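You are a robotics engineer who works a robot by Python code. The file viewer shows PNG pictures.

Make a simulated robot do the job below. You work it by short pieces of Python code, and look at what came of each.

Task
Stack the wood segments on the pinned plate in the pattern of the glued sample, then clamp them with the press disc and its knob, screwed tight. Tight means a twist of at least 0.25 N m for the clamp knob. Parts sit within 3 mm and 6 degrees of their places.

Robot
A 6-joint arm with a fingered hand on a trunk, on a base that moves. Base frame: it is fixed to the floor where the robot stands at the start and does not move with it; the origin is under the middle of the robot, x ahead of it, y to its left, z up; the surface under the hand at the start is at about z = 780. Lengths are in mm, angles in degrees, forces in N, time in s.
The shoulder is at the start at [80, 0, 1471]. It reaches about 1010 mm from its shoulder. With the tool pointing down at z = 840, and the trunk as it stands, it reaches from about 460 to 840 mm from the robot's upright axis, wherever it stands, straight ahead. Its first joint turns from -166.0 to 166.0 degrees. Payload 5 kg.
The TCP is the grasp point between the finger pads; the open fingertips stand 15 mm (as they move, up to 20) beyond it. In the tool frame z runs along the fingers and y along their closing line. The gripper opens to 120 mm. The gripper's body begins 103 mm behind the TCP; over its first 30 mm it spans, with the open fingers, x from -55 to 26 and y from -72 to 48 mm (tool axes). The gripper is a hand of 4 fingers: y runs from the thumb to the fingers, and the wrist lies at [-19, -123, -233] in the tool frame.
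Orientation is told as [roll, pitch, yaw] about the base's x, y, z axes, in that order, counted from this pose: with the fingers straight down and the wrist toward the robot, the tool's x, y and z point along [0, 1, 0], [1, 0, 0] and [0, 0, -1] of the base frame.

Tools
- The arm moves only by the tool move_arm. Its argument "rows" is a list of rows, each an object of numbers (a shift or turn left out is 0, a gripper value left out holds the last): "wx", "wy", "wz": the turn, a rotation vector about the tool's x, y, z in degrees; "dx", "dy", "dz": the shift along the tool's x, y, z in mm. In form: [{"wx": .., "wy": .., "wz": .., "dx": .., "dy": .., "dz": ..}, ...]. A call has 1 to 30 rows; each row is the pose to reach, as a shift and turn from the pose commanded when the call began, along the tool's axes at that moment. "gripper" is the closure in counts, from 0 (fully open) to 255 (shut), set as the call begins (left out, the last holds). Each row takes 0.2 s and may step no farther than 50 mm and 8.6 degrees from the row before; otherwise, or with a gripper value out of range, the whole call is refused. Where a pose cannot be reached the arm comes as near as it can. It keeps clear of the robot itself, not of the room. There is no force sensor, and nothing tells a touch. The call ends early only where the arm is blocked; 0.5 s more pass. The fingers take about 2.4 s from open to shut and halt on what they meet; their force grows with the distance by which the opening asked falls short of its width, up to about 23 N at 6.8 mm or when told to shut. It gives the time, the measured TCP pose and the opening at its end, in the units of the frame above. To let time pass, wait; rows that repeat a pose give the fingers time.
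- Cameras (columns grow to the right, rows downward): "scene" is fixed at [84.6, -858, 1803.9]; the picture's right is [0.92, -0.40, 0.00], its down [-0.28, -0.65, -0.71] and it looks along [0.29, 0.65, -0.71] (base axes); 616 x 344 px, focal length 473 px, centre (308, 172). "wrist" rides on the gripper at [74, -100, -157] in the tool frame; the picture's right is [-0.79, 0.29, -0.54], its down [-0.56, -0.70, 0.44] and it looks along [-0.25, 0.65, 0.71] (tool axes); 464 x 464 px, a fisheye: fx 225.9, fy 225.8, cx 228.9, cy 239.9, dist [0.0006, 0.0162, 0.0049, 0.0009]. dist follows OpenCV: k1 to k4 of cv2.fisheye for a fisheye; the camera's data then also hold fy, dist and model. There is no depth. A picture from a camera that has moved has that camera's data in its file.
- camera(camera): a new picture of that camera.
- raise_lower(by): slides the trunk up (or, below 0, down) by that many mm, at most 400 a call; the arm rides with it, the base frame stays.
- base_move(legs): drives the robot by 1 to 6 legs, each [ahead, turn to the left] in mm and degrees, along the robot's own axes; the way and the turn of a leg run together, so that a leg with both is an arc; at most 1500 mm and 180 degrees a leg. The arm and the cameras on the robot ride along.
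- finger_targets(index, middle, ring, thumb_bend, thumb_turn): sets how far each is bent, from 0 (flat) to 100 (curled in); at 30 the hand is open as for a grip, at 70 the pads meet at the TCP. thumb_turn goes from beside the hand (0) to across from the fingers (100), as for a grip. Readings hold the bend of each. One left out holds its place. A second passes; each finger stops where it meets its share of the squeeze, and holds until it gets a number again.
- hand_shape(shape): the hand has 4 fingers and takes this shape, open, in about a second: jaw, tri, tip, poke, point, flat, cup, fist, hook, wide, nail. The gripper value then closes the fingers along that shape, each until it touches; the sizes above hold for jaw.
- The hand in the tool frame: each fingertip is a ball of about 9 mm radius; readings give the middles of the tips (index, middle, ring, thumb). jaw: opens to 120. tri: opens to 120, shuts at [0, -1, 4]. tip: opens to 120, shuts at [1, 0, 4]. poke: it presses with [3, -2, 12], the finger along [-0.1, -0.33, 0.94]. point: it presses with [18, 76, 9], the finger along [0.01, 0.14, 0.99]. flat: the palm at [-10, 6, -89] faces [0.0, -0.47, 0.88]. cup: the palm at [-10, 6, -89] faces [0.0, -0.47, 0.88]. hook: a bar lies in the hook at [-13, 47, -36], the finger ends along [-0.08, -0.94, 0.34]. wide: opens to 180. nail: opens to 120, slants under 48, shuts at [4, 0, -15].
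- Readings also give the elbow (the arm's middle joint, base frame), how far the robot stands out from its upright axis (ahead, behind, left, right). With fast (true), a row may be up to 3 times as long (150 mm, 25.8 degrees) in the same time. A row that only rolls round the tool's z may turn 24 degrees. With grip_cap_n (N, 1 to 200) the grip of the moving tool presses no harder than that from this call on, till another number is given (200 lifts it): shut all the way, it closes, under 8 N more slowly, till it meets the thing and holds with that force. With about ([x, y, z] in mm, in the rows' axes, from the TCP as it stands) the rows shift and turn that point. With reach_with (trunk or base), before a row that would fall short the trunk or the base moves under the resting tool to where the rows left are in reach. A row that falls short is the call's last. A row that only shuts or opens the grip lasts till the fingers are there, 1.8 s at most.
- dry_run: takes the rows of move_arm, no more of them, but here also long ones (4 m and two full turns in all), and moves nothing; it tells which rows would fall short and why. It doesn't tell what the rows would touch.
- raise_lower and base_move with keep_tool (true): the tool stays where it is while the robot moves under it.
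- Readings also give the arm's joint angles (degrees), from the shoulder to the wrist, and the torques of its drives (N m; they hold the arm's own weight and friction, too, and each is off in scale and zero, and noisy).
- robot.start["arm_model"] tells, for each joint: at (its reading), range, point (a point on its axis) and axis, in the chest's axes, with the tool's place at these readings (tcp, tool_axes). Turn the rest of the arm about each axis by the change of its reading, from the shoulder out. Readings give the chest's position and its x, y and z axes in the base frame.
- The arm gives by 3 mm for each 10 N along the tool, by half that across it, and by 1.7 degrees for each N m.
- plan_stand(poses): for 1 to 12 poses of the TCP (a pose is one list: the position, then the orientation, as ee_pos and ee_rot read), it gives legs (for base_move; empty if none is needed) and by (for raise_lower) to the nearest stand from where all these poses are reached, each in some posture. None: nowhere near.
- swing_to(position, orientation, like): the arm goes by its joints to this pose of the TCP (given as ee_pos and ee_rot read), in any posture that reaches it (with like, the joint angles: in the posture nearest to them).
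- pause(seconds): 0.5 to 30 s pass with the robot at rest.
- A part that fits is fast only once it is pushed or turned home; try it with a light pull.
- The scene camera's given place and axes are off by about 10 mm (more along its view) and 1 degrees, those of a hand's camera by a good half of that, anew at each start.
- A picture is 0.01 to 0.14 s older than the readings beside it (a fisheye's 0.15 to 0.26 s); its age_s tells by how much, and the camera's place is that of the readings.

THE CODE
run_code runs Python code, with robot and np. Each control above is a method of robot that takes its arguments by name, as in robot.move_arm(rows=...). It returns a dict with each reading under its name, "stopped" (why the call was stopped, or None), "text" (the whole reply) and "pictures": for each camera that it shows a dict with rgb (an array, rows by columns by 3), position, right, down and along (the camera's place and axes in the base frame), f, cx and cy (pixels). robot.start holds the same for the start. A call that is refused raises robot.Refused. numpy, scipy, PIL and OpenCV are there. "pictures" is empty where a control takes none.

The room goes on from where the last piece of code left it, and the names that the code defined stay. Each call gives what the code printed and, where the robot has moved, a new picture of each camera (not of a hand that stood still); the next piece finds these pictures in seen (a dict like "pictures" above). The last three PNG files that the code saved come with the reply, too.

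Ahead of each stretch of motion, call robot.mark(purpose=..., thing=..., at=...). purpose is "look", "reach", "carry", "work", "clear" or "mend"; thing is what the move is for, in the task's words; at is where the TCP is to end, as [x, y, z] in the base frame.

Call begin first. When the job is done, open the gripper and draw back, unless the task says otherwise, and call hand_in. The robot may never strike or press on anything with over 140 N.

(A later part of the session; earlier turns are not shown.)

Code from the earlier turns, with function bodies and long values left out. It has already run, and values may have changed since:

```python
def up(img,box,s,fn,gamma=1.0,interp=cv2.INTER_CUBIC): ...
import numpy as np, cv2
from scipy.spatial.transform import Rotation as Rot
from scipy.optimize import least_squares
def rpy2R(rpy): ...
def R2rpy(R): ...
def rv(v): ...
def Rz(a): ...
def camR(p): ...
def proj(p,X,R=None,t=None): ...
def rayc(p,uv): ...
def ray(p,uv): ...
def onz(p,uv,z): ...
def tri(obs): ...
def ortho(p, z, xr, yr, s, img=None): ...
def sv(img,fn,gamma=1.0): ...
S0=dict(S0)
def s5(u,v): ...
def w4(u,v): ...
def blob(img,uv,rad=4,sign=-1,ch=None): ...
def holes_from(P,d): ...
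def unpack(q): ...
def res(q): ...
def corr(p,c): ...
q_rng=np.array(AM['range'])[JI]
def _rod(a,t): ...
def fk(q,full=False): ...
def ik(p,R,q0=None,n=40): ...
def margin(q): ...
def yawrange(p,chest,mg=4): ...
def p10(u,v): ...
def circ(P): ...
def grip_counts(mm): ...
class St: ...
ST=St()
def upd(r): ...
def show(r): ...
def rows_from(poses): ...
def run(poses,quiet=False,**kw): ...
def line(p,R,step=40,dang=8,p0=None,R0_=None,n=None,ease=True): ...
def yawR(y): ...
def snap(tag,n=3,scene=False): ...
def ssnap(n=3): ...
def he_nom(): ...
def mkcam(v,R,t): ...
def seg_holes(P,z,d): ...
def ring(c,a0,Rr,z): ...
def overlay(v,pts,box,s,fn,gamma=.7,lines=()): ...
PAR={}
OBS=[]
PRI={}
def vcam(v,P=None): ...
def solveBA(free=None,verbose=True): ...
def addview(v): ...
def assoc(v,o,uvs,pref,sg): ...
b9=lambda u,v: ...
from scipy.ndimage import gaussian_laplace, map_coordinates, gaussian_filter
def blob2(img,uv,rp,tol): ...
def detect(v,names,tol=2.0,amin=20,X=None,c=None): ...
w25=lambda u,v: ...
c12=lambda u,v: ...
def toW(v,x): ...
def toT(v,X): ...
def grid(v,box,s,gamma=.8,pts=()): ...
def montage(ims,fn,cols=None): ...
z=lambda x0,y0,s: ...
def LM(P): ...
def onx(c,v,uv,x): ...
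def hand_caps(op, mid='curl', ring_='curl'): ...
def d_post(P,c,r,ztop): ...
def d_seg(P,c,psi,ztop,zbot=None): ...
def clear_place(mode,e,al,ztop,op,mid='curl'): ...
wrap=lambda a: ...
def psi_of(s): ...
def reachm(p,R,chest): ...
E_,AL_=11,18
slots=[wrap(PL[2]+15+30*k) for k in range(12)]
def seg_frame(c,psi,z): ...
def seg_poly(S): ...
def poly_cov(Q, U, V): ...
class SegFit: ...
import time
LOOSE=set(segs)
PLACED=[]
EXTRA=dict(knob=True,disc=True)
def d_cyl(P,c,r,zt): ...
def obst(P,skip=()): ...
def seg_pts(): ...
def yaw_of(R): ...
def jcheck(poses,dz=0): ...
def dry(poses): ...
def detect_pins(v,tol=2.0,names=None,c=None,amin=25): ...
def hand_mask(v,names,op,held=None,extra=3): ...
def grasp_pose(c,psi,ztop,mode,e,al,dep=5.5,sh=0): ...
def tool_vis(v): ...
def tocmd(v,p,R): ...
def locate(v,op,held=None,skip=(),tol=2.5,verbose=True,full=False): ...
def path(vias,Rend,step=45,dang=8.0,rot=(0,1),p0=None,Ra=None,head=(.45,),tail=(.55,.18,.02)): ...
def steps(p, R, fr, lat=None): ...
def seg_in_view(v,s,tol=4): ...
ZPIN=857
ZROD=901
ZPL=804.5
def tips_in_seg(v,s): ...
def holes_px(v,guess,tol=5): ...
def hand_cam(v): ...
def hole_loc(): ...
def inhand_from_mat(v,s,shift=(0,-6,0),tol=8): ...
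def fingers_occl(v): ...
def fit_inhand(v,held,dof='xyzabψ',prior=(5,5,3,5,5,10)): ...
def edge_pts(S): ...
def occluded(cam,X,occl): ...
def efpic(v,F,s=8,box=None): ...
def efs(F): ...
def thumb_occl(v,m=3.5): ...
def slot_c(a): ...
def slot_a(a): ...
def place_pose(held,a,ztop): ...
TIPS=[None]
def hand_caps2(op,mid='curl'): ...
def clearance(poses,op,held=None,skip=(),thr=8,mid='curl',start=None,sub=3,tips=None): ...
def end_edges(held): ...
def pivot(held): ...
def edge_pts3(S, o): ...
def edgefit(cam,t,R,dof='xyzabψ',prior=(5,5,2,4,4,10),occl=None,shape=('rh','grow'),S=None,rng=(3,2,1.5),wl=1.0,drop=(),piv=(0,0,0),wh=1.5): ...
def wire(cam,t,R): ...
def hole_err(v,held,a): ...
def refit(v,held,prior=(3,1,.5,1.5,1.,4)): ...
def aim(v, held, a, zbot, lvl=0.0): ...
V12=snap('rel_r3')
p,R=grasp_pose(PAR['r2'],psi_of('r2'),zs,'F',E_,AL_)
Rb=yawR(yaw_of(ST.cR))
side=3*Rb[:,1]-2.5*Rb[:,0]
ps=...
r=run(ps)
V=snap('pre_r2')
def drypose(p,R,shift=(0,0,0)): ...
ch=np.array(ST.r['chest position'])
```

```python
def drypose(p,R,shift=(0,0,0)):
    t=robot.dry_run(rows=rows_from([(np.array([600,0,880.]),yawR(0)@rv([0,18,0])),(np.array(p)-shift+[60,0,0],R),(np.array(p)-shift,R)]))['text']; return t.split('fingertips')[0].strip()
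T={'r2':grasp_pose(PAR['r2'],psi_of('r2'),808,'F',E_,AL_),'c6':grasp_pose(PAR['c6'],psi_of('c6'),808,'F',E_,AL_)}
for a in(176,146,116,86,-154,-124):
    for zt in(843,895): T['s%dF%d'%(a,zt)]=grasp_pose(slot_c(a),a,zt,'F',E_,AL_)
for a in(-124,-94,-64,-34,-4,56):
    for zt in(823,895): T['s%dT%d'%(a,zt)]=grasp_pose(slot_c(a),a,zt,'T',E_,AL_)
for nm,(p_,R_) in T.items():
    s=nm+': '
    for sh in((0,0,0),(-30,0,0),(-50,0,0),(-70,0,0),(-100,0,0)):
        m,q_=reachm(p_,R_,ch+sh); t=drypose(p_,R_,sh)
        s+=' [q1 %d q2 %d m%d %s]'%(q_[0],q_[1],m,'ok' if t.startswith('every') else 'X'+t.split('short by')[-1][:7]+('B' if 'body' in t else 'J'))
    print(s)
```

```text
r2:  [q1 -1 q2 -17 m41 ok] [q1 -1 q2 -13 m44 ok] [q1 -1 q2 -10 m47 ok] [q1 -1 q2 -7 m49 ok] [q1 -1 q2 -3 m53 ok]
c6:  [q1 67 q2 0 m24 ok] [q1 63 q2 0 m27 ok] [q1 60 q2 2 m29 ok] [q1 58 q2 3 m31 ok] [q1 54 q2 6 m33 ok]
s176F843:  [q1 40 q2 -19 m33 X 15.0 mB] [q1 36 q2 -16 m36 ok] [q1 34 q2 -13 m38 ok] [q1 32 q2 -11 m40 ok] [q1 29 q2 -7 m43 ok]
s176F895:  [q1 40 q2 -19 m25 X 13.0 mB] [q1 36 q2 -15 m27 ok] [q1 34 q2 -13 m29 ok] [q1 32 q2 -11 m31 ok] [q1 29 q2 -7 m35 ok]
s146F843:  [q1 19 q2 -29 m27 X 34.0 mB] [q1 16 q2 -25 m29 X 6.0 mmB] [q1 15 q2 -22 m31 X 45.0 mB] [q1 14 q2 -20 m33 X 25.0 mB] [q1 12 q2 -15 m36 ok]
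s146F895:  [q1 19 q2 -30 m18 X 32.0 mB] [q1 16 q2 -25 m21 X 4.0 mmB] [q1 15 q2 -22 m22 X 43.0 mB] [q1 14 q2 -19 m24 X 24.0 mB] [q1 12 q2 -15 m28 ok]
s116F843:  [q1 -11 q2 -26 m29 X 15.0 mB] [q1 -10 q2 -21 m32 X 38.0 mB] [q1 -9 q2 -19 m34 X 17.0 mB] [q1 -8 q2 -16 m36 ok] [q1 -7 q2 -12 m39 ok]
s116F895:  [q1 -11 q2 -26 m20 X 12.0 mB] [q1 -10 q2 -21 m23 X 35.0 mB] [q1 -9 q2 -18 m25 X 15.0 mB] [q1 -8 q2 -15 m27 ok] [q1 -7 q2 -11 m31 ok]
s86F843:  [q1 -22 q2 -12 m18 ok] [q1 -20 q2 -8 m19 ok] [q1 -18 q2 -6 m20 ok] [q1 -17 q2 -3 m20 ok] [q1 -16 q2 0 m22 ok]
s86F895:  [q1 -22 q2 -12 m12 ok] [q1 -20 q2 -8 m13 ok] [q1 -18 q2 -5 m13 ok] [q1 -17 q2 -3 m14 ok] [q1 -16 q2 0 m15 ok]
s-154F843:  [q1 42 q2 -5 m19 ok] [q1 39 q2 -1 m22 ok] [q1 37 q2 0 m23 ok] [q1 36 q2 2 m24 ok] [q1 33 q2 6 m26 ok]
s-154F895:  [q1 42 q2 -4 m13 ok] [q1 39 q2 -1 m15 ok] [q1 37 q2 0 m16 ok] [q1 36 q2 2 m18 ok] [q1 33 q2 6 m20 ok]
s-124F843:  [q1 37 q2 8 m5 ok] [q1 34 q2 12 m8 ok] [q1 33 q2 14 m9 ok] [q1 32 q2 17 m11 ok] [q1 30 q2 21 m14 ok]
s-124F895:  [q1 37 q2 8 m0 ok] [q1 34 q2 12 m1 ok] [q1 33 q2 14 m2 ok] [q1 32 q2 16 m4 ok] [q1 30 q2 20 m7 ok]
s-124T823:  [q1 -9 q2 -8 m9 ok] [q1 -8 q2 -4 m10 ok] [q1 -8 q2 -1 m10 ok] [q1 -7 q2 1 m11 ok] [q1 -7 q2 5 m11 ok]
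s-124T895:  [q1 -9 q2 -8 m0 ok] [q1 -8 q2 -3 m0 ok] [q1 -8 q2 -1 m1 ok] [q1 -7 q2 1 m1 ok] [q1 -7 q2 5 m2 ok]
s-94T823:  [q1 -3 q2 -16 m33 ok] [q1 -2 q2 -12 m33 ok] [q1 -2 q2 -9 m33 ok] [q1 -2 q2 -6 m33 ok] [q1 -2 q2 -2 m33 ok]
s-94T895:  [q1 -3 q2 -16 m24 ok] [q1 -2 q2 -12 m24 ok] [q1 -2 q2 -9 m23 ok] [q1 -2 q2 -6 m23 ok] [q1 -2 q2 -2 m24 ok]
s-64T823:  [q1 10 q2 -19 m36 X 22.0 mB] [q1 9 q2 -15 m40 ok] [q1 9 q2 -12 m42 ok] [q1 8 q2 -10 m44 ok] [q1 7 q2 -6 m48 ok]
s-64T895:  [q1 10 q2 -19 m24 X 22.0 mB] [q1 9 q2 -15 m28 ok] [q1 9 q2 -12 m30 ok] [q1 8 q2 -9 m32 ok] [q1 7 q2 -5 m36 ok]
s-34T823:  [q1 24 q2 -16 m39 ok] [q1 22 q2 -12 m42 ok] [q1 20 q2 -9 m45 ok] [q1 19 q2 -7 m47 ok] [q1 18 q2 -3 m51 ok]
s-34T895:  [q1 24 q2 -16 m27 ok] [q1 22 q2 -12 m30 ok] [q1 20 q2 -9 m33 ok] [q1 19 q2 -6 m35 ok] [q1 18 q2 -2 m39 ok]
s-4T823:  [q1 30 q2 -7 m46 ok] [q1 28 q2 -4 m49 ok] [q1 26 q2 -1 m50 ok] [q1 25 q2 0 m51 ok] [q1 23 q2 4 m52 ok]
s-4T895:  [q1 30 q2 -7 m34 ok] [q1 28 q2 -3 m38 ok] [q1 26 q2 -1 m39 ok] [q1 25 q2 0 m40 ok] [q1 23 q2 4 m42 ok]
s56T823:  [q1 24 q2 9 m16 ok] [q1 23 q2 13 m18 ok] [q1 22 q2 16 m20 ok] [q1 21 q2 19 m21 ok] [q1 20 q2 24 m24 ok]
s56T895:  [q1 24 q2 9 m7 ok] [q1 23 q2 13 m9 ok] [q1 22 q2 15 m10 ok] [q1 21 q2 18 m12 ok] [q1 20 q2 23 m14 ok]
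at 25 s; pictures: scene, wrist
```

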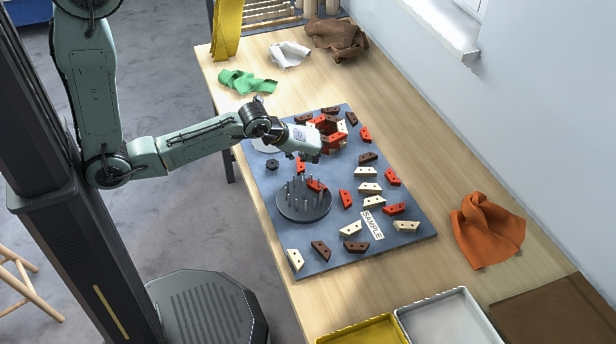

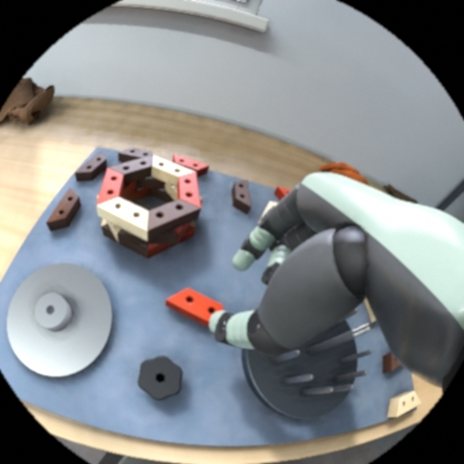

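```python
def margin(q): return min(np.minimum(q-q_rng[:,0],q_rng[:,1]-q).min(),(q[1]+17)*1.5)
for bx in(-100,-30,40):
 for dz in (-150,-80,-30,0,30,60):
  ch=np.array([bx,0,1470+dz]); s='base %d trunk %d:'%(bx,dz)
  for a in sorted(slots):
    t=''
    for mode in 'TF':
        if (mode=='T')!=(-130<a<70) and abs(a+124)>5: continue
        m=min(reachm(*grasp_pose(slot_c(a),a,zt,mode,E_,AL_),ch)[0] for zt in(830,890))
        if m>1: t+='%s%d'%(mode,m)
    s+=' %d:%s'%(a,t)
  print(s); s='      '
  for sg in sorted(LOOSE):
    t=''
    for mode in 'TF':
        if abs(wrap(psi_of(sg)+(0 if mode=='T' else 180)))>140: continue
        m=min(reachm(*grasp_pose(PAR[sg],psi_of(sg),zt,mode,E_,AL_),ch)[0] for zt in(808,850))
        if m>1: t+='%s%d'%(mode,m)
    s+=' %s:%s'%(sg,t)
  print(s)
```

```text
base -100 trunk -150: -154:F2 -124: -94:T4 -64:T18 -34:T21 -4:T20 25:T10 55: 85: 115:F12 145:F7 175:F15
       b1:F5 b2: b3:F52 b4:T21 b5:F10 b6:F10 c1:T8 c2:T6 c3:T18 c4:F20 c5:F25 c6:F9 r1:T49 r2:F23 r4:T45 r5:F31 r6:F26
base -100 trunk -80: -154:F11 -124: -94:T14 -64:T17 -34:T21 -4:T31 25:T18 55:T5 85:F6 115:F8 145:F2 175:F14
       b1:F14 b2: b3:F39 b4:T29 b5:F18 b6:F18 c1:T17 c2:T15 c3:T27 c4:F27 c5:F35 c6:F17 r1:T48 r2:F20 r4:T37 r5:F42 r6:F35
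base -100 trunk -30: -154:F17 -124:F4 -94:T20 -64:T16 -34:T20 -4:T32 25:T25 55:T11 85:F12 115:F7 145:F1 175:F13
       b1: b2: b3: b4:T32 b5:F24 b6:F24 c1: c2:T16 c3:T33 c4: c5:F35 c6:F24 r1:T32 r2:F20 r4: r5:F44 r6:F42
base -100 trunk 0: -154:F20 -124:T3F7 -94:T21 -64:T16 -34:T20 -4:T32 25:T28 55:T15 85:F16 115:F7 145:F1 175:F13
       b1: b2: b3: b4: b5:F28 b6:F28 c1: c2: c3:T37 c4: c5:F35 c6:F28 r1: r2:F20 r4: r5:F44 r6:
base -100 trunk 30: -154:F24 -124:T7F11 -94:T21 -64:T16 -34:T20 -4:T32 25:T32 55:T19 85:F19 115:F7 145:F1 175:F13
       b1: b2: b3: b4: b5:F32 b6:F32 c1: c2: c3:T41 c4: c5:F36 c6:F32 r1: r2:F20 r4: r5:F44 r6:
base -100 trunk 60: -154:F28 -124:T10F16 -94:T21 -64:T16 -34:T20 -4:T32 25:T36 55:T23 85:F23 115:F7 145:F1 175:F13
       b1: b2: b3: b4: b5:F37 b6:F37 c1: c2: c3:T26 c4: c5:F37 c6:F35 r1: r2:F21 r4: r5:F46 r6:
base -30 trunk -150: -154: -124: -94:T3 -64:T7 -34:T12 -4:T16 25:T5 55: 85: 115: 145: 175:F6
       b1:T12 b2: b3:F44 b4:T14 b5:F4 b6:F8 c1:F12 c2:F9 c3:T14 c4:F13 c5:F24 c6:F3 r1:T42 r2:F9 r4:T36 r5:F27 r6:F21
base -30 trunk -80: -154:F6 -124: -94:T8 -64:T2 -34:T7 -4:T20 25:T14 55: 85:F3 115: 145: 175:F2
       b1:T22F5 b2: b3:F55 b4:T22 b5:F12 b6:T4F17 c1:T8 c2:T8 c3:T23 c4:F21 c5:F21 c6:F11 r1:T53 r2:F5 r4:T46 r5:F30 r6:F30
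base -30 trunk -30: -154:F12 -124: -94:T6 -64:T1 -34:T6 -4:T18 25:T20 55:T6 85:F9 115: 145: 175:F1
       b1:F12 b2: b3:F53 b4:T29 b5:F18 b6:F23 c1:T15 c2:T14 c3:T29 c4:F28 c5:F21 c6:F18 r1:T59 r2:F5 r4:T51 r5:F30 r6:F36
base -30 trunk 0: -154:F16 -124:T1F2 -94:T7 -64:T1 -34:T6 -4:T18 25:T24 55:T9 85:F12 115: 145: 175:F1
       b1:F17 b2: b3:F45 b4:T33 b5:F22 b6:F27 c1:T19 c2:T19 c3:T33 c4:F33 c5:F21 c6:F21 r1:T53 r2:F5 r4:T43 r5:F30 r6:F40
base -30 trunk 30: -154:F19 -124:T5F5 -94:T6 -64:T1 -34:T6 -4:T18 25:T28 55:T13 85:F12 115: 145: 175:F1
       b1: b2: b3:F33 b4:T37 b5:F26 b6:F31 c1:T24 c2:T23 c3:T37 c4: c5:F21 c6:F25 r1:T44 r2:F5 r4:T30 r5:F30 r6:F45
base -30 trunk 60: -154:F22 -124:T9F9 -94:T7 -64:T1 -34:T6 -4:T18 25:T32 55:T17 85:F12 115: 145: 175:F1
       b1: b2: b3: b4:T29 b5:F30 b6:F35 c1: c2:T13 c3:T41 c4: c5:F22 c6:F27 r1:T30 r2:F6 r4: r5:F31 r6:F41
base 40 trunk -150: -154: -124: -94: -64: -34: -4:T11 25: 55: 85: 115: 145: 175:
       b1:T6 b2:T18 b3:F39 b4:T9F1 b5: b6:F8 c1:F2 c2: c3:T12 c4:F10 c5:F11 c6: r1:T37 r2: r4:T30 r5:F21 r6:F18
base 40 trunk -80: -154: -124: -94: -64: -34: -4:T7 25:T9 55: 85: 115: 145: 175:
       b1:T14 b2:T28F6 b3:F49 b4:T17 b5:F6 b6:F17 c1:T3F10 c2:T3F9 c3:T21F1 c4:F18 c5:F7 c6:F5 r1:T43 r2: r4:T40 r5:F18 r6:F27
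base 40 trunk -30: -154:F7 -124: -94: -64: -34: -4:T6 25:T16 55:T1 85: 115: 145: 175:
       b1:T21F5 b2: b3:F49 b4:T24 b5:F12 b6:T2F20 c1:T9F18 c2:T10F16 c3:T27 c4:F24 c5:F7 c6:F11 r1:T43 r2: r4:T47 r5:F17 r6:F34
base 40 trunk 0: -154:F10 -124: -94: -64: -34: -4:T6 25:T20 55:T5 85: 115: 145: 175:
       b1:T25F9 b2: b3:F49 b4:T27 b5:F16 b6:T7F20 c1:T13F11 c2:T13F21 c3:T30 c4:F28 c5:F7 c6:F15 r1:T43 r2: r4:T51 r5:F17 r6:F38
base 40 trunk 30: -154:F11 -124:T4 -94: -64: -34: -4:T6 25:T20 55:T9 85: 115: 145: 175:
       b1:F13 b2: b3:F50 b4:T31 b5:F20 b6:F20 c1:T17 c2:T17 c3:T30 c4:F32 c5:F7 c6:F19 r1:T44 r2: r4:T52 r5:F18 r6:F40
base 40 trunk 60: -154:F12 -124:T4F4 -94: -64: -34: -4:T6 25:T20 55:T12 85: 115: 145: 175:
       b1:F18 b2: b3:F50 b4:T36 b5:F24 b6:F21 c1:T22 c2:T22 c3:T31 c4:F36 c5:F8 c6:F21 r1:T45 r2: r4:T47 r5:F18 r6:F41
at 25 s; pictures: none, as the robot has not moved
```

```python
ch0=np.array(ST.r['chest position'])
for sh in((-105,0,-70),(-110,0,-75)):
    s=''
    for a,mode in((-154,'F'),(-94,'T'),(-64,'T'),(-34,'T'),(56,'T'),(86,'F'),(116,'F'),(146,'F'),(176,'F')):
        p_,R_=grasp_pose(slot_c(a),a,895,mode,E_,AL_); m,q_=reachm(p_,R_,ch0+sh); s+=' %d:%d%s'%(a,m,'' if drypose(p_,R_,sh).startswith('every') else 'X')
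    for sg,mode in [('r1','T'),('r4','T'),('c1','T'),('c2','T'),('c3','T'),('b4','T'),('r2','F'),('r5','F'),('r6','F'),('c4','F'),('c5','F'),('c6','F'),('b3','F'),('b5','F'),('b6','F'),('b1','F')]:
        p_,R_=grasp_pose(PAR[sg],psi_of(sg),808,mode,E_,AL_); m,q_=reachm(p_,R_,ch0+sh); s+=' %s:%d%s'%(sg,m,'' if drypose(p_,R_,sh).startswith('every') else 'X')
    print(sh,s)
```

```text
(-105, 0, -70)  -154:11 -94:15 -64:21 -34:25 56:6 86:7 116:12 146:6 176:18 r1:43X r4:30X c1:25X c2:25X c3:34 b4:38X r2:21 r5:45 r6:42 c4:9X c5:36 c6:25 b3:32X b5:25 b6:25 b1:25X
(-110, 0, -75)  -154:11 -94:14 -64:23 -34:27 56:6 86:6 116:14 146:8 176:20 r1:43X r4:29X c1:23X c2:25X c3:34 b4:38X r2:22 r5:46 r6:42X c4:-99X c5:37 c6:24 b3:31X b5:25 b6:24 b1:26X
at 25 s; pictures: scene, wrist
```

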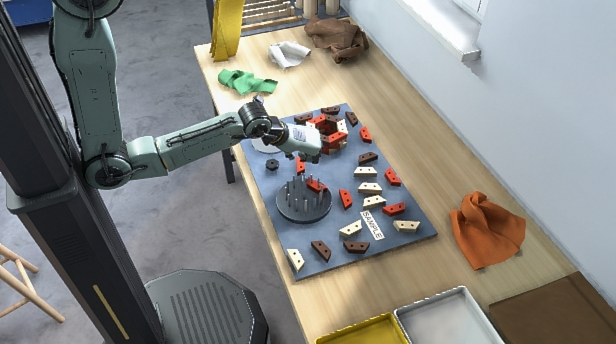

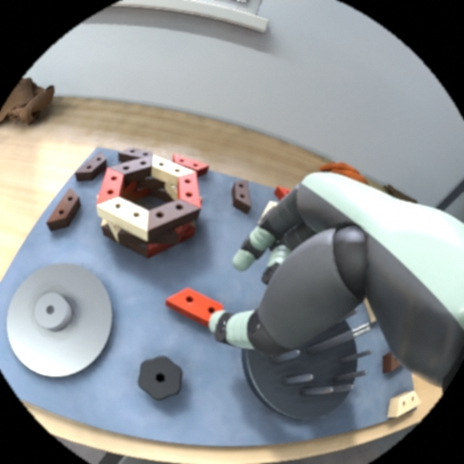

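```python
def drypose(p,R,shift=(0,0,0)):
    p=np.array(p)-shift
    t=robot.dry_run(rows=rows_from([(np.array([600,0,880.]),yawR(0)@rv([0,18,0])),(p*.5+np.array([600,0,900.])*.5,R),(p,R)]))['text']; return t.split('fingertips')[0].strip()
for sh in((-100,0,-75),):
    s=''
    for a,mode in((-154,'F'),(-94,'T'),(-64,'T'),(-34,'T'),(56,'T'),(86,'F'),(116,'F'),(146,'F'),(176,'F')):
        p_,R_=grasp_pose(slot_c(a),a,895,mode,E_,AL_); m,q_=reachm(p_,R_,ch0+sh); s+=' %d:%d%s'%(a,m,'' if drypose(p_,R_,sh).startswith('every') else 'X')
    for sg,mode in [('r1','T'),('r4','T'),('c1','T'),('c2','T'),('c3','T'),('b4','T'),('r6','F'),('c4','F'),('b3','F'),('b1','F')]:
        p_,R_=grasp_pose(PAR[sg],psi_of(sg),808,mode,E_,AL_); m,q_=reachm(p_,R_,ch0+sh); t=drypose(p_,R_,sh); s+=' %s:%d%s'%(sg,m,'' if t.startswith('every') else 'X'+t[:150])
    print(sh,s)
```

```text
(-100, 0, -75)  -154:11 -94:14 -64:20 -34:25 56:5 86:6 116:12 146:6 176:18 r1:47 r4:35 c1:25 c2:23 c3:33 b4:36 r6:41 c4:24 b3:37 b1:23
at 25 s; pictures: scene, wrist
```

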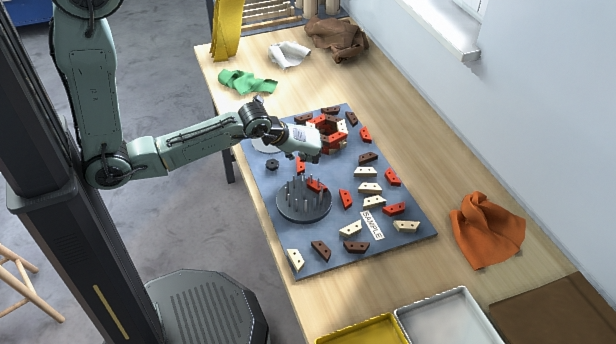

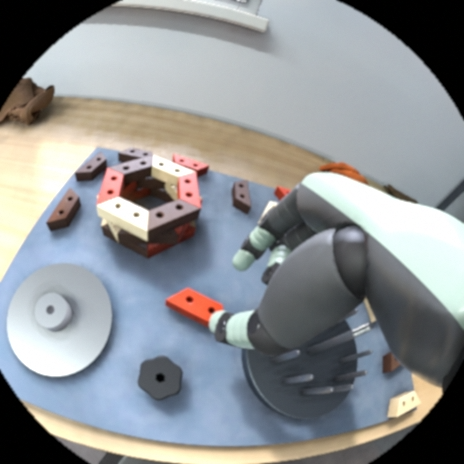

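```python
c=vcam(S0)
for uv,zz in(((63,320),0),((38,270),0),((0,247),400),((0,247),600),((268,330),150),((185,270),150),((150,283),150)): print(uv,zz,onz(c,np.array(uv,float),zz).round())
up(S0['rgb'],(0,200,300,344),4,'a.png')
```

```text
(63, 320) 0 [-440.  388.   -0.]
(38, 270) 0 [-520.  685.    0.]
(0, 247) 400 [-502.  503.  400.]
(0, 247) 600 [-417.  309.  600.]
(268, 330) 150 [286. -74. 150.]
(185, 270) 150 [ 73. 306. 150.]
(150, 283) 150 [-68. 305. 150.]
at 25 s; pictures: a.png
```

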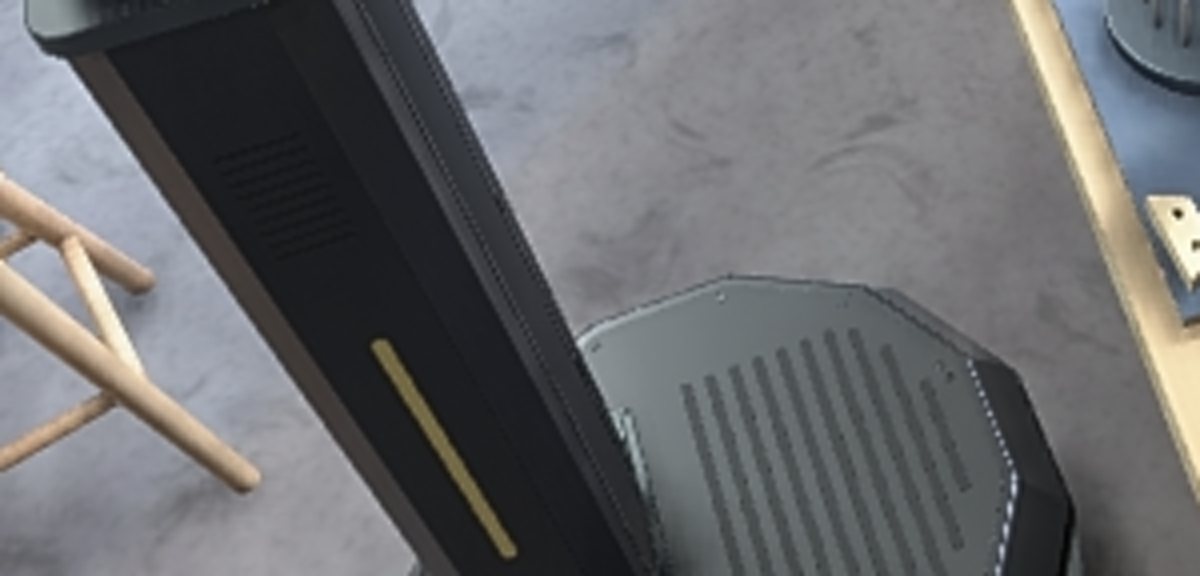

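```python
def resync(r):
    upd(r); ST.cp=ST.p.copy(); ST.cR=ST.R.copy(); show(r); print('   base',r['robot x, y, heading'])
def run(poses,quiet=False,**kw):
    r=None
    for i in range(0,len(poses),30):
        ch=poses[i:i+30]
        r=robot.move_arm(rows=rows_from(ch),**kw); ST.cp,ST.cR=np.array(ch[-1][0],float),ch[-1][1]; upd(r)
        if r['stopped'] or 'out of reach' in r['text']:
            print('STOPPED',r['text']); ST.cp=ST.p.copy(); ST.cR=ST.R.copy(); raise RuntimeError('move ended early')
    if not quiet: show(r)
    return r
r=robot.base_move(legs=[[-100,0]],keep_tool=True); resync(r); print(r['text'][-300:])
r=robot.raise_lower(by=-75,keep_tool=True); resync(r)
V=snap('pre_r2b'); locate(V,44,skip=('r2',),tol=5); locate(V,44,skip=('r2',)); print(seg_in_view(V,'r2'),tips_in_seg(V,'r2'))
```

```text
t 27.8 pos [486.7, 36.6, 864.1] rot [17.8, -0.1, -17.9] cmd [486.7  36.6 864.1] [ 17.8  -0.1 -17.9] open 45.9 stop None
   tips [[2.1, 31.5, 5.1], [-10.7, -4.3, -55.7], [-33.1, -9.1, -66.7], [-0.4, -32.0, 3.2]] q [1.6, -3.0, 0.0, 102.4, 4.6, -59.0, 21.1] chest z 1471.5
   base [-98.1, 0.7, 0.1]
, 0.83, 9.33, 0.56, 1.52, -0.24]
elbow: [-0.5, -1.9, 1064.4]
trunk travel left (down, up): [-750.0, 90.0]
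robot x, y, heading: [-98.1, 0.7, 0.1]
stands out: [643.0, 296.0, 338.0, 338.0]
chest position: [-97.5, 0.2, 1471.5]
chest axes: [[1.0, -0.0015, -0.0004], [0.0015, 1.0, 0.0], [0.0004, 0.0, 1.0]]
t 29.5 pos [485.4, 37.7, 864.5] rot [17.8, -0.1, -17.9] cmd [485.4  37.7 864.5] [ 17.8  -0.1 -17.9] open 45.9 stop None
   tips [[2.1, 31.5, 5.1], [-10.7, -4.3, -55.7], [-33.1, -9.1, -66.7], [-0.4, -32.0, 3.2]] q [1.6, -1.4, 0.0, 113.1, 4.1, -71.3, 22.2] chest z 1397.5
   base [-98.0, 0.7, 0.1]
pre_r2b n 21 pins 2 med 0.13 dv [2.56 1.64 0.36 0.09 0.03 0.1 ] tool [487.   36.8 863.7] [ 17.9  -0.  -17.7] vis-read [ 1.6 -0.9 -0.8]
pre_r2b n 21 pins 2 med 0.13 dv [2.56 1.64 0.36 0.09 0.03 0.1 ] tool [487.   36.8 863.7] [ 17.9  -0.  -17.7] vis-read [ 1.6 -0.9 -0.8]
{'r2a': array([-0.18,  0.1 ]), 'r2b': array([-0.04,  0.17])} [[-39.8  14.6  50.7]
 [ 23.3  21.8  51.7]]
at 30 s; pictures: scene, wrist
```

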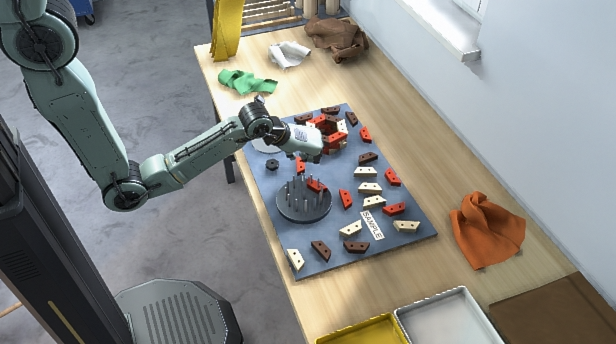

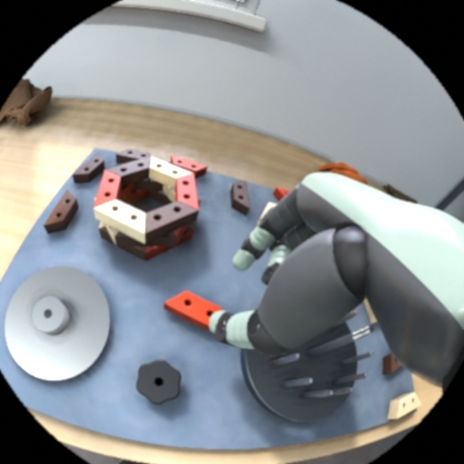

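```python
lib19=r'''
def addview(v):
    PAR['v_'+v['tag']]=np.zeros(6); PRI['v_'+v['tag']]=(np.zeros(6),np.array([2,2,1.2,.25,.25,.3]))
def descend(p,R,h,fr):
    s=np.cumsum(fr)/np.sum(fr); return [(p+[0,0,h*(1-k)],R) for k in s]
SLOW=[6,5.5,5,4,2.5,.9,.1]
def tips_in_seg(v,s):
    t_,R_=seg_frame(PAR[s],psi_of(s),PAR['g'][0]); pv,Rv=tool_vis(v); return (((pv+v['tips'][[0,3]]@Rv.T)-t_)@R_).round(1).tolist()
def tcp_err(v,p,R):
    pv,Rv=tool_vis(v); Rb=yawR(yaw_of(R)); return 'tcp err (x,y,up) %s rot %s'%((((pv-p)@Rb)*[1,1,-1]).round(1),np.degrees(Rot.from_matrix(Rv@R.T).as_rotvec()).round(1))
'''
open('lib.py','a').write(lib19); exec(lib19)
for t in('pre_r2','pre_r2b'): PRI['v_'+t]=(np.zeros(6),np.array([2,2,1.2,.25,.25,.3]))
locate(V,44,skip=('r2',))
zs=PAR['g'][0]
p,R=grasp_pose(PAR['r2'],psi_of('r2'),zs,'F',E_,AL_); pc,Rc=tocmd(V,p,R)
ps=path([pc+[0,0,24]],Rc,step=18,head=(.5,),tail=(.55,))+descend(pc,Rc,24,SLOW)
print(len(ps),clearance(ps,46,thr=12,start=(ST.cp,ST.cR),skip=('mat',)),jcheck(ps))
r=run(ps)
V=snap('at_r2'); locate(V,44,skip=('r2',)); print(seg_in_view(V,'r2'),tips_in_seg(V,'r2'),tcp_err(V,p,R))
```

```text
pre_r2b n 21 pins 2 med 0.14 dv [2.66 1.64 0.37 0.11 0.07 0.11] tool [487.1  36.8 863.7] [ 17.9   0.  -17.7] vis-read [ 1.7 -0.9 -0.8]
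10 {'r2': (9.4, 'ix', 9), 'placed': (5.5, 'ring', 9), 'pins': (12.0, 'palm', 9)} (np.float64(19.3), 9, np.float64(3.1), array([ -2.,  -4., 106.,  -1., -62.,  30.]))
t 31.6 pos [480.0, 46.6, 807.9] rot [17.8, 0.0, -21.3] cmd [480.7  47.6 808. ] [ 17.9  -0.1 -21.7] open 45.9 stop None
   tips [[2.1, 31.5, 5.1], [-10.7, -4.3, -55.7], [-33.1, -9.1, -66.7], [-0.4, -32.0, 3.2]] q [-1.4, -3.9, 0.0, 106.2, -0.3, -61.8, 28.6] chest z 1397.5
at_r2 n 6 pins 2 med 0.18 dv [0.83 1.73 0.6  0.08 0.3  0.07] tool [481.9  46.5 807.7] [ 17.8   0.2 -21.2] vis-read [ 1.9 -0.1 -0.2]
{'r2a': array([-0.03,  0.02]), 'r2b': array([ 0.01, -0.08])} [[-31.8, 9.4, -5.3], [31.7, 12.7, -4.1]] tcp err (x,y,up) [-0.3 -0.3  0.5] rot [-0.1  0.2  0.3]
at 32 s; pictures: scene, wrist
```

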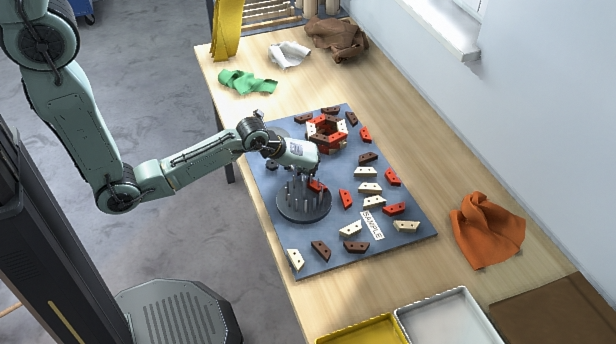

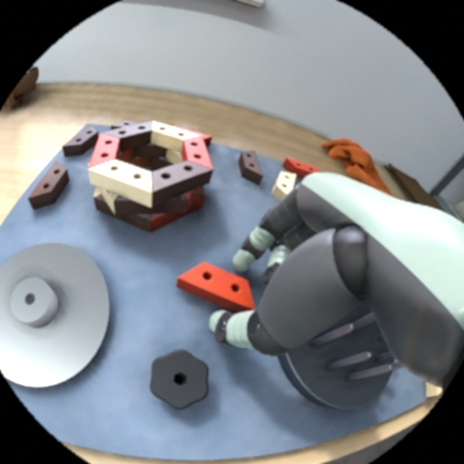

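```python
lib20=r'''
def blob3(img,c,X,r,tol,sign=-1,sphere=False):
    uv=proj(c,X); A=np.array([proj(c,X+[r,0,0])-uv,proj(c,X+[0,r,0])-uv]).T
    if sphere: A=np.eye(2)*r*226/np.linalg.norm(X-c['position'])
    C=.33*A@A.T+1.1**2*np.eye(2); Ci=np.linalg.inv(C); sg=np.sqrt(np.linalg.eigvalsh(C))
    g=img[...,0] if sign<0 else img.mean(2); n=int(tol+4*sg[1]+3); iu,iv=int(round(uv[0])),int(round(uv[1]))
    V,U=np.mgrid[iv-n:iv+n+1,iu-n:iu+n+1]; P=g[np.clip(V,0,463),np.clip(U,0,463)].astype(float)
    L=-sign*gaussian_laplace(P,max(1.2,sg.mean()*.9)); L[np.hypot(U-uv[0],V-uv[1])>tol]=-1e9
    j=np.unravel_index(np.argmax(L),L.shape); u0,v0=U[j],V[j]
    q2=lambda u,v,U,V:Ci[0,0]*(U-u)**2+2*Ci[0,1]*(U-u)*(V-v)+Ci[1,1]*(V-v)**2
    for it in range(2):
        w=np.clip((2.5-np.sqrt(q2(u0,v0,U,V)))*2,0,1); m=w>0; Um,Vm,Pm,wm=U[m],V[m],P[m],w[m]
        f=lambda q: np.r_[wm*(q[2]+q[5]*(Um-u0)+q[6]*(Vm-v0)+q[3]*np.exp(-q2(q[0],q[1],Um,Vm)/(2*q[4]**2))-Pm),q[5]*4,q[6]*4]
        s=least_squares(f,[u0,v0,np.median(Pm),sign*(Pm.max()-Pm.min()+1),1,0,0],bounds=([u0-2,v0-2,-300,-900,.4,-50,-50],[u0+2,v0+2,600,900,2,50,50]),max_nfev=25)
        u0,v0=s.x[:2]
    return np.array([u0,v0]),sign*s.x[3],s.x[4],np.sqrt(np.mean(s.fun**2)),np.linalg.norm(np.array([u0,v0])-uv)
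def detect(v,names,tol=2.0,amin=15,X=None,c=None):
    c=vcam(v) if c is None else c; X=LM(PAR) if X is None else X; o={}
    for k in names:
        uv=proj(c,X[k]); d=X[k]-c['position']
        if not(5<uv[0]<458 and 5<uv[1]<458) or np.hypot(uv[0]-232,uv[1]-232)>256 or -d[2]/np.linalg.norm(d)<.4: continue
        pin=k[:2]=='pt'
        u,a,s,e,dd=blob3(v['rgb'],c,X[k],2.0 if pin else(4.2 if k in('knob','hub') else 3.2),tol,1 if pin else -1,pin)
        if dd<tol and a>(25 if pin else amin) and .6<s<1.35 and e<(.13 if pin else .085)*a: o[k]=(u,.5 if pin else .25)
    return o
LASTV=[None]
def locate(v,op,held=None,skip=(),tol=4,verbose=True,full=False):
    key='v_'+v['tag']
    if key not in PAR:
        addview(v)
        if LASTV[0] is not None: PAR[key][:3]=.8*LASTV[0][:3]
    names=[s+a for s in LOOSE if s not in skip for a in 'ab']+['s%d'%i for i in range(1,13)]+(['knob'] if EXTRA['knob'] else [])+(['hub'] if EXTRA['disc'] else [])
    ztop={}
    for a,zt,_ in PLACED:
        for da in(-15,15): ztop[int(round((a+da-PAR['pl'][2])/30))%12]=zt
    names+=['pt%d'%i for i in range(12) if ztop.get(i,0)<850]
    names=hand_mask(v,names,op,held)
    for tl in(tol,1.5):
        o=detect(v,names,tol=tl); OBS[:]=[x for x in OBS if x[0] is not v]+[(v,o)]
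        keep=list(OBS); OBS[:]=[(v,o)]; solveBA([key],verbose=False); OBS[:]=keep
    if full: solveBA(None,verbose=False)
    X=LM(PAR); c=vcam(v); e=np.array([proj(c,X[k])-o[k][0] for k in o]); pv,Rv=tool_vis(v); LASTV[0]=PAR[key].copy()
    if verbose: print(v['tag'],'n',len(o),'pins',sum(k[0]=='p' for k in o),'med',np.median(np.linalg.norm(e,axis=1)).round(2),'dv',PAR[key].round(2),'tool',pv.round(1),R2rpy(Rv).round(1))
    return o
def inhand0(v,s,shift=(0,-5,0)):
    pv,Rv=tool_vis(v); c=vcam(v); t_,R_=seg_frame(PAR[s],psi_of(s),PAR['g'][0])
    Hw=t_+hole_loc()@R_.T+Rv@np.array(shift); px=np.array([blob3(v['rgb'],c,h,3.2,9)[0] for h in Hw]); H=onz(c,px,PAR['g'][0])
    u=H[1]-H[0]; psi=np.degrees(np.arctan2(u[1],u[0]))-90; t_,R_=seg_frame(H.mean(0),psi,PAR['g'][0]); held=(Rv.T@(t_-pv),Rv.T@R_)
    F=edgefit(hand_cam(v),*held,'xyψ',occl=thumb_occl(v,5),piv=pivot(held)); held=(F['t'],F['R'])
    F2=edgefit(hand_cam(v),*held,occl=thumb_occl(v,5),piv=pivot(held),prior=(3,1,.7,4,4,5))
    print('   hole dist %.2f'%np.linalg.norm(u),'turn %.1f'%wrap(psi-psi_of(s)),'in hand',held[0].round(1),'\n    planar',efs(F),'\n    free',efs(F2))
    return held,F
'''
open('lib.py','a').write(lib20); exec(lib20)
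locate(V,44,skip=('r2',)); print(tcp_err(V,p,R))
r=run([(ST.cp,ST.cR)],gripper=255,grip_cap_n=14); print(r['bend'])
V=snap('grip_r2'); locate(V,24,skip=('r2',)); held,F=inhand0(V,'r2'); efpic(V,F).save('a.png')
```

```text
at_r2 n 21 pins 1 med 0.14 dv [0.76 1.96 0.45 0.05 0.28 0.01] tool [481.8  46.7 807.6] [ 17.8   0.2 -21.2]
tcp err (x,y,up) [-0.2 -0.5  0.4] rot [-0.1  0.2  0.3]
t 33.9 pos [479.9, 46.7, 808.1] rot [17.8, 0.1, -21.3] cmd [480.7  47.6 808. ] [ 17.9  -0.1 -21.7] open 19.1 stop None
   tips [[1.8, 16.8, 5.1], [-10.9, -3.8, -63.9], [-32.6, -9.2, -71.8], [-0.2, -21.3, 3.5]] q [-1.4, -3.9, 0.0, 106.2, -0.3, -61.9, 28.6] chest z 1397.5
[64.0, 97.0, 99.0, 63.0, 100.0]
grip_r2 n 21 pins 1 med 0.22 dv [0.4  1.91 0.2  0.06 0.32 0.02] tool [481.5  46.7 807.5] [ 17.8   0.2 -21.2]
   hole dist 25.16 turn -0.3 in hand [12.7  0.2  2.7] 
    planar d [-0.35  0.24  0.    0.    0.    0.02] ex {'rh': 0.05, 'grow': -0.08} res {0: 0.11, 1: -0.53, 2: -0.11, 3: 0.11, 4: -0.07, 5: 0.05, 6: 0.04} rms 0.13 n 126 
    free d [ 0.03  0.09  0.03  1.37 -0.19 -0.72] ex {'rh': 0.06, 'grow': -0.04} res {0: 0.11, 1: -0.39, 2: -0.11, 3: 0.1, 4: -0.06, 5: 0.06, 6: -0.01} rms 0.13 n 126
at 34 s; pictures: scene, wrist, a.png
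```

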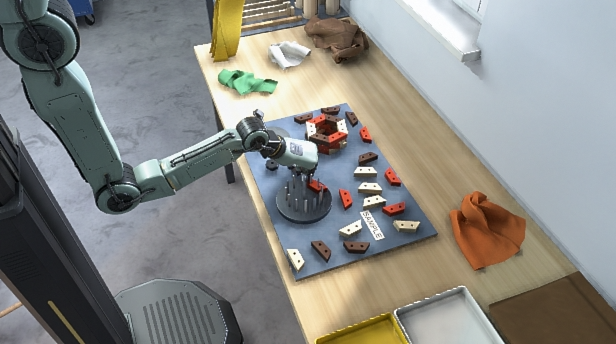

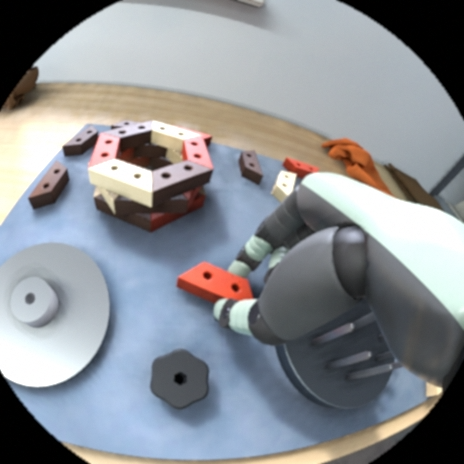

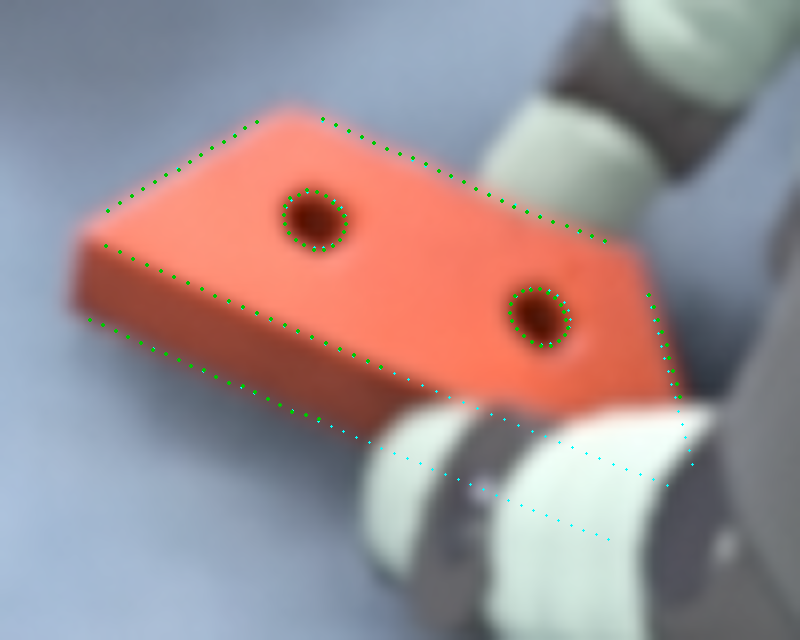

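```python
lib21=r'''
def fastobst(skip=()):
    zs=PAR['g'][0]; pl=PAR['pl']; posts=[[pl[0],pl[1],5,ZROD]]+[[x[0],x[1],2.7,ZPIN] for x in ring(pl,pl[2],49,0)]+[[pl[0],pl[1],77,ZPL],[*PAR['samp'][:2],69,PAR['g'][1]]]
    for a,zt,_ in PLACED:
        for k in(-22,-11,0,11,22): posts.append([*(slot_c(a)+k*Rz(a)[:2,1]+abs(k)*.15*Rz(a)[:2,0]),12.5,zt])
    for s in LOOSE:
        if s not in skip:
            for k in(-22,-11,0,11,22): posts.append([*(PAR[s][:2]+k*Rz(psi_of(s))[:2,1]+abs(k)*.15*Rz(psi_of(s))[:2,0]),12.5,zs])
    if EXTRA['knob']: posts.append([*PAR['knob'][:2],20,816])
    if EXTRA['disc']: posts+=[[*PAR['hub'][:2],16,817],[*PAR['hub'][:2],62,797]]
    return np.array(posts)
def clr_list(poses,H,rad,posts,start):
    out=[]; prev=start
    for p,R in poses:
        m=1e9
        for pp,RR in line(p,R,p0=prev[0],R0_=prev[1],n=2,ease=False):
            P=pp+H@RR.T; q=posts[(np.hypot(*(posts[:,:2]-pp[:2]).T)<130+posts[:,2])&(posts[:,3]>P[:,2].min()-45)]
            if len(q):
                h=np.maximum(np.hypot(P[:,None,0]-q[:,0],P[:,None,1]-q[:,1])-q[:,2],0); m=min(m,(np.hypot(h,np.maximum(P[:,None,2]-q[:,3],0))-rad[:,None]).min())
        out.append(m); prev=(p,R)
    return np.array(out)
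def plan(pe,Re,op,held=None,lift=(0,0,30),p0=None,Ra=None,head=(.25,.6),tail=(.55,.18,.02),step=40,skip=(),tips=None,n=70,seed=0,app=10,dz=0,first=()):
    p0=ST.cp if p0 is None else p0; Ra=ST.cR if Ra is None else Ra; rs=np.random.RandomState(seed)
    TIPS[0]=tips; H,rad,nm=hand_caps2(op); TIPS[0]=None; H,rad=H[::2],rad[::2]
    if held is not None: Q=(held[0]+seg_pts()@held[1].T)[1::2]; H=np.r_[H,Q]; rad=np.r_[rad,np.zeros(len(Q))]
    posts=fastobst(skip); a=p0+lift; b=np.array(pe,float)
    c0,c1=clr_list([(p0,Ra),],H,rad,posts,(p0,Ra))[0],clr_list([(b,Re)],H,rad,posts,(b,Re))[0]
    def mk(x):
        zt=max(a[2],b[2]); m1=a+(b-a)*.3+[x[0],x[1],0]; m2=a+(b-a)*.82+[x[3],x[4],0]; m1[2]=zt+x[2]; m2[2]=b[2]+app+x[5]
        return path(list(first)+[a,m1,m2,b],Re,step=step,rot=(np.clip(x[6],.03,.6),np.clip(x[7],.65,1)),p0=p0,Ra=Ra,head=head,tail=tail)
    def cost(x):
        ps=mk(x); cl=clr_list(ps,H,rad,posts,(p0,Ra)); P=np.array([p0]+[p for p,R in ps]); sp=np.linalg.norm(np.diff(P,axis=0),axis=1)
        d0=np.linalg.norm(P[:-1,:2]-p0[:2],axis=1); d1=np.linalg.norm(P[1:,:2]-b[:2],axis=1)
        need=np.minimum(np.minimum(12+sp*.3,c0+d0*.6),c1+d1*.6); jm=jcheck(ps,dz)
        acc=np.linalg.norm(np.diff(P,2,axis=0),axis=1)
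        return len(ps)*8+sp.sum()*.3+4*np.maximum(need-cl,0).sum()+30*max(0,4-jm[0])+.01*(acc**2).sum()+3*max(0,jm[2]-18),ps,cl,jm
    x=np.array([0,0,10,0,0,0,.2,.9]); best=cost(x); sg=np.array([18,18,12,10,10,8,.08,.06])
    for i in range(n):
        y=x+sg*rs.randn(8)*(rs.rand(8)<.5)*(1.3-i/n); c=cost(y)
        if c[0]<best[0]: x,best=y,c
    print('   plan rows',len(best[1]),'clear',best[2].round(0),'joints',best[3]); return best[1]
'''
open('lib.py','a').write(lib21); exec(lib21)
LOOSE.discard('r2'); a_=slot_a(-154); t0=time.time()
pp,Rp=place_pose(held,a_,881); pc,Rc=tocmd(V,pp,Rp)
ps=plan(pc,Rc,24,held,tips=V['tips']); print(time.time()-t0,[x[0].round().tolist() for x in ps]); print(dry(ps)[:100])
for zt in(875,860,850,845,840,835): print(zt,clearance([place_pose(held,a_,zt)],24,tips=V['tips'],skip=('mat',)))
```

```text
plan rows 12 clear [10. 15. 24. 29. 26. 26. 24. 20. 14.  3.  2.  2.] joints (np.float64(9.3), 8, np.float64(11.4), array([  34.,    7.,  106.,   41., -102.,  -41.]))
2.393538236618042 [[481.0, 48.0, 818.0], [480.0, 47.0, 842.0], [470.0, 38.0, 870.0], [455.0, 24.0, 891.0], [438.0, 6.0, 904.0], [422.0, -17.0, 911.0], [407.0, -41.0, 916.0], [395.0, -66.0, 919.0], [393.0, -91.0, 908.0], [399.0, -97.0, 888.0], [401.0, -99.0, 881.0], [402.0, -99.0, 880.0]]
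every row is in reach
fingertips at the last pose, as now bent (base frame): [[416.0, -89.0, 875.0],
875 {'rod': (1.6, 'ix', 0)}
860 {'rod': (1.3, 'ix', 0), 'pins': (5.5, 'ix', 0)}
850 {'rod': (1.3, 'ix', 0), 'pins': (5.5, 'ix', 0)}
845 {'rod': (1.3, 'ix', 0), 'pins': (2.2, 'ring', 0)}
840 {'rod': (1.3, 'ix', 0), 'pins': (-1.5, 'ring', 0)}
835 {'rod': (1.3, 'ix', 0), 'pins': (-4.0, 'ring', 0)}
at 34 s; pictures: scene, wrist
```

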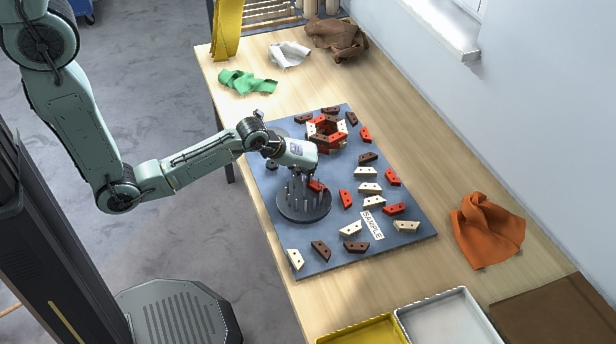

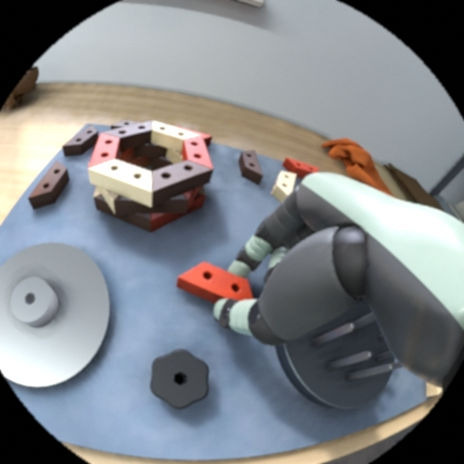

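```python
robot.mark(purpose='carry',thing='red wood segment',at=[float(x) for x in place_pose(held,a_,845)[0]])
xb=yawR(yaw_of(Rc))[:,0]
ps=plan(pc-3*xb,Rc,24,held,tips=V['tips'],tail=(.55,.3,.12,.02))
r=run(ps)
V=snap('pp_r2'); locate(V,24,held); h1,F=refit(V,held); hole_err(V,h1,a_)
def capsview(v,fn,box=(130,170,360,400),s=4.5,op=24):
    TIPS[0]=v['tips']; H,rad,nm=hand_caps2(op); TIPS[0]=None; hc=hand_cam(v); L=[]
    for P,r_,n_ in list(zip(H,rad,nm))[::3]:
        if n_ in('ix','mid'):
            d=P-hc['position']; d/=np.linalg.norm(d); b=np.cross(d,[0,0,1]); b/=np.linalg.norm(b); c_=np.cross(d,b); t=np.linspace(0,6.3,20)
            L.append(proj(hc,P+r_*(np.outer(np.cos(t),b)+np.outer(np.sin(t),c_))))
    montage([overlay(v,[],box,s,None),overlay(v,[],box,s,None,lines=L)],fn)
capsview(V,'a.png',s=3.5); up(ssnap()['rgb'],(260,130,350,220),11,'b.png',.8)
```

```text
plan rows 13 clear [10. 15. 24. 32. 28. 24. 25. 21. 21. 10.  5.  4.  4.] joints (np.float64(7.8), 8, np.float64(12.1), array([  34.,    8.,  105.,   41., -102.,  -41.]))
t 37.0 pos [403.0, -102.7, 879.6] rot [17.6, -0.3, 25.9] cmd [ 403.  -101.6  880.3] [17.6 -0.1 25.8] open 18.8 stop None
   tips [[1.1, 16.8, 4.1], [-10.7, -1.2, -69.5], [-32.4, -5.4, -78.2], [1.1, -20.9, 3.8]] q [34.1, 7.7, 0.0, 105.0, 41.4, -102.0, -41.3] chest z 1397.5
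pp_r2 n 16 pins 3 med 0.22 dv [ 0.19  0.37  0.16 -0.07  0.12  0.01] tool [ 404.  -102.   879.7] [17.7 -0.2 26. ]
    d [-0.2  -0.05 -0.09 -0.24  0.18  0.12] ex {'rh': 0.0, 'grow': -0.19} res {0: -0.01, 1: 0.03, 2: -0.01, 3: 0.01, 4: -0.04, 5: 0.11, 6: 0.06} rms 0.11 n 122
   hole err (radial,along) [[-0.73, 2.63], [-0.67, 2.63]] world [ 1.77 -2.06] bottom z [862.9 862.9] rot [-0.1  0.6 -0.1] act-cmd [ 1.  -0.4 -0.6]
at 37 s; pictures: scene, wrist, a.png, b.png
```

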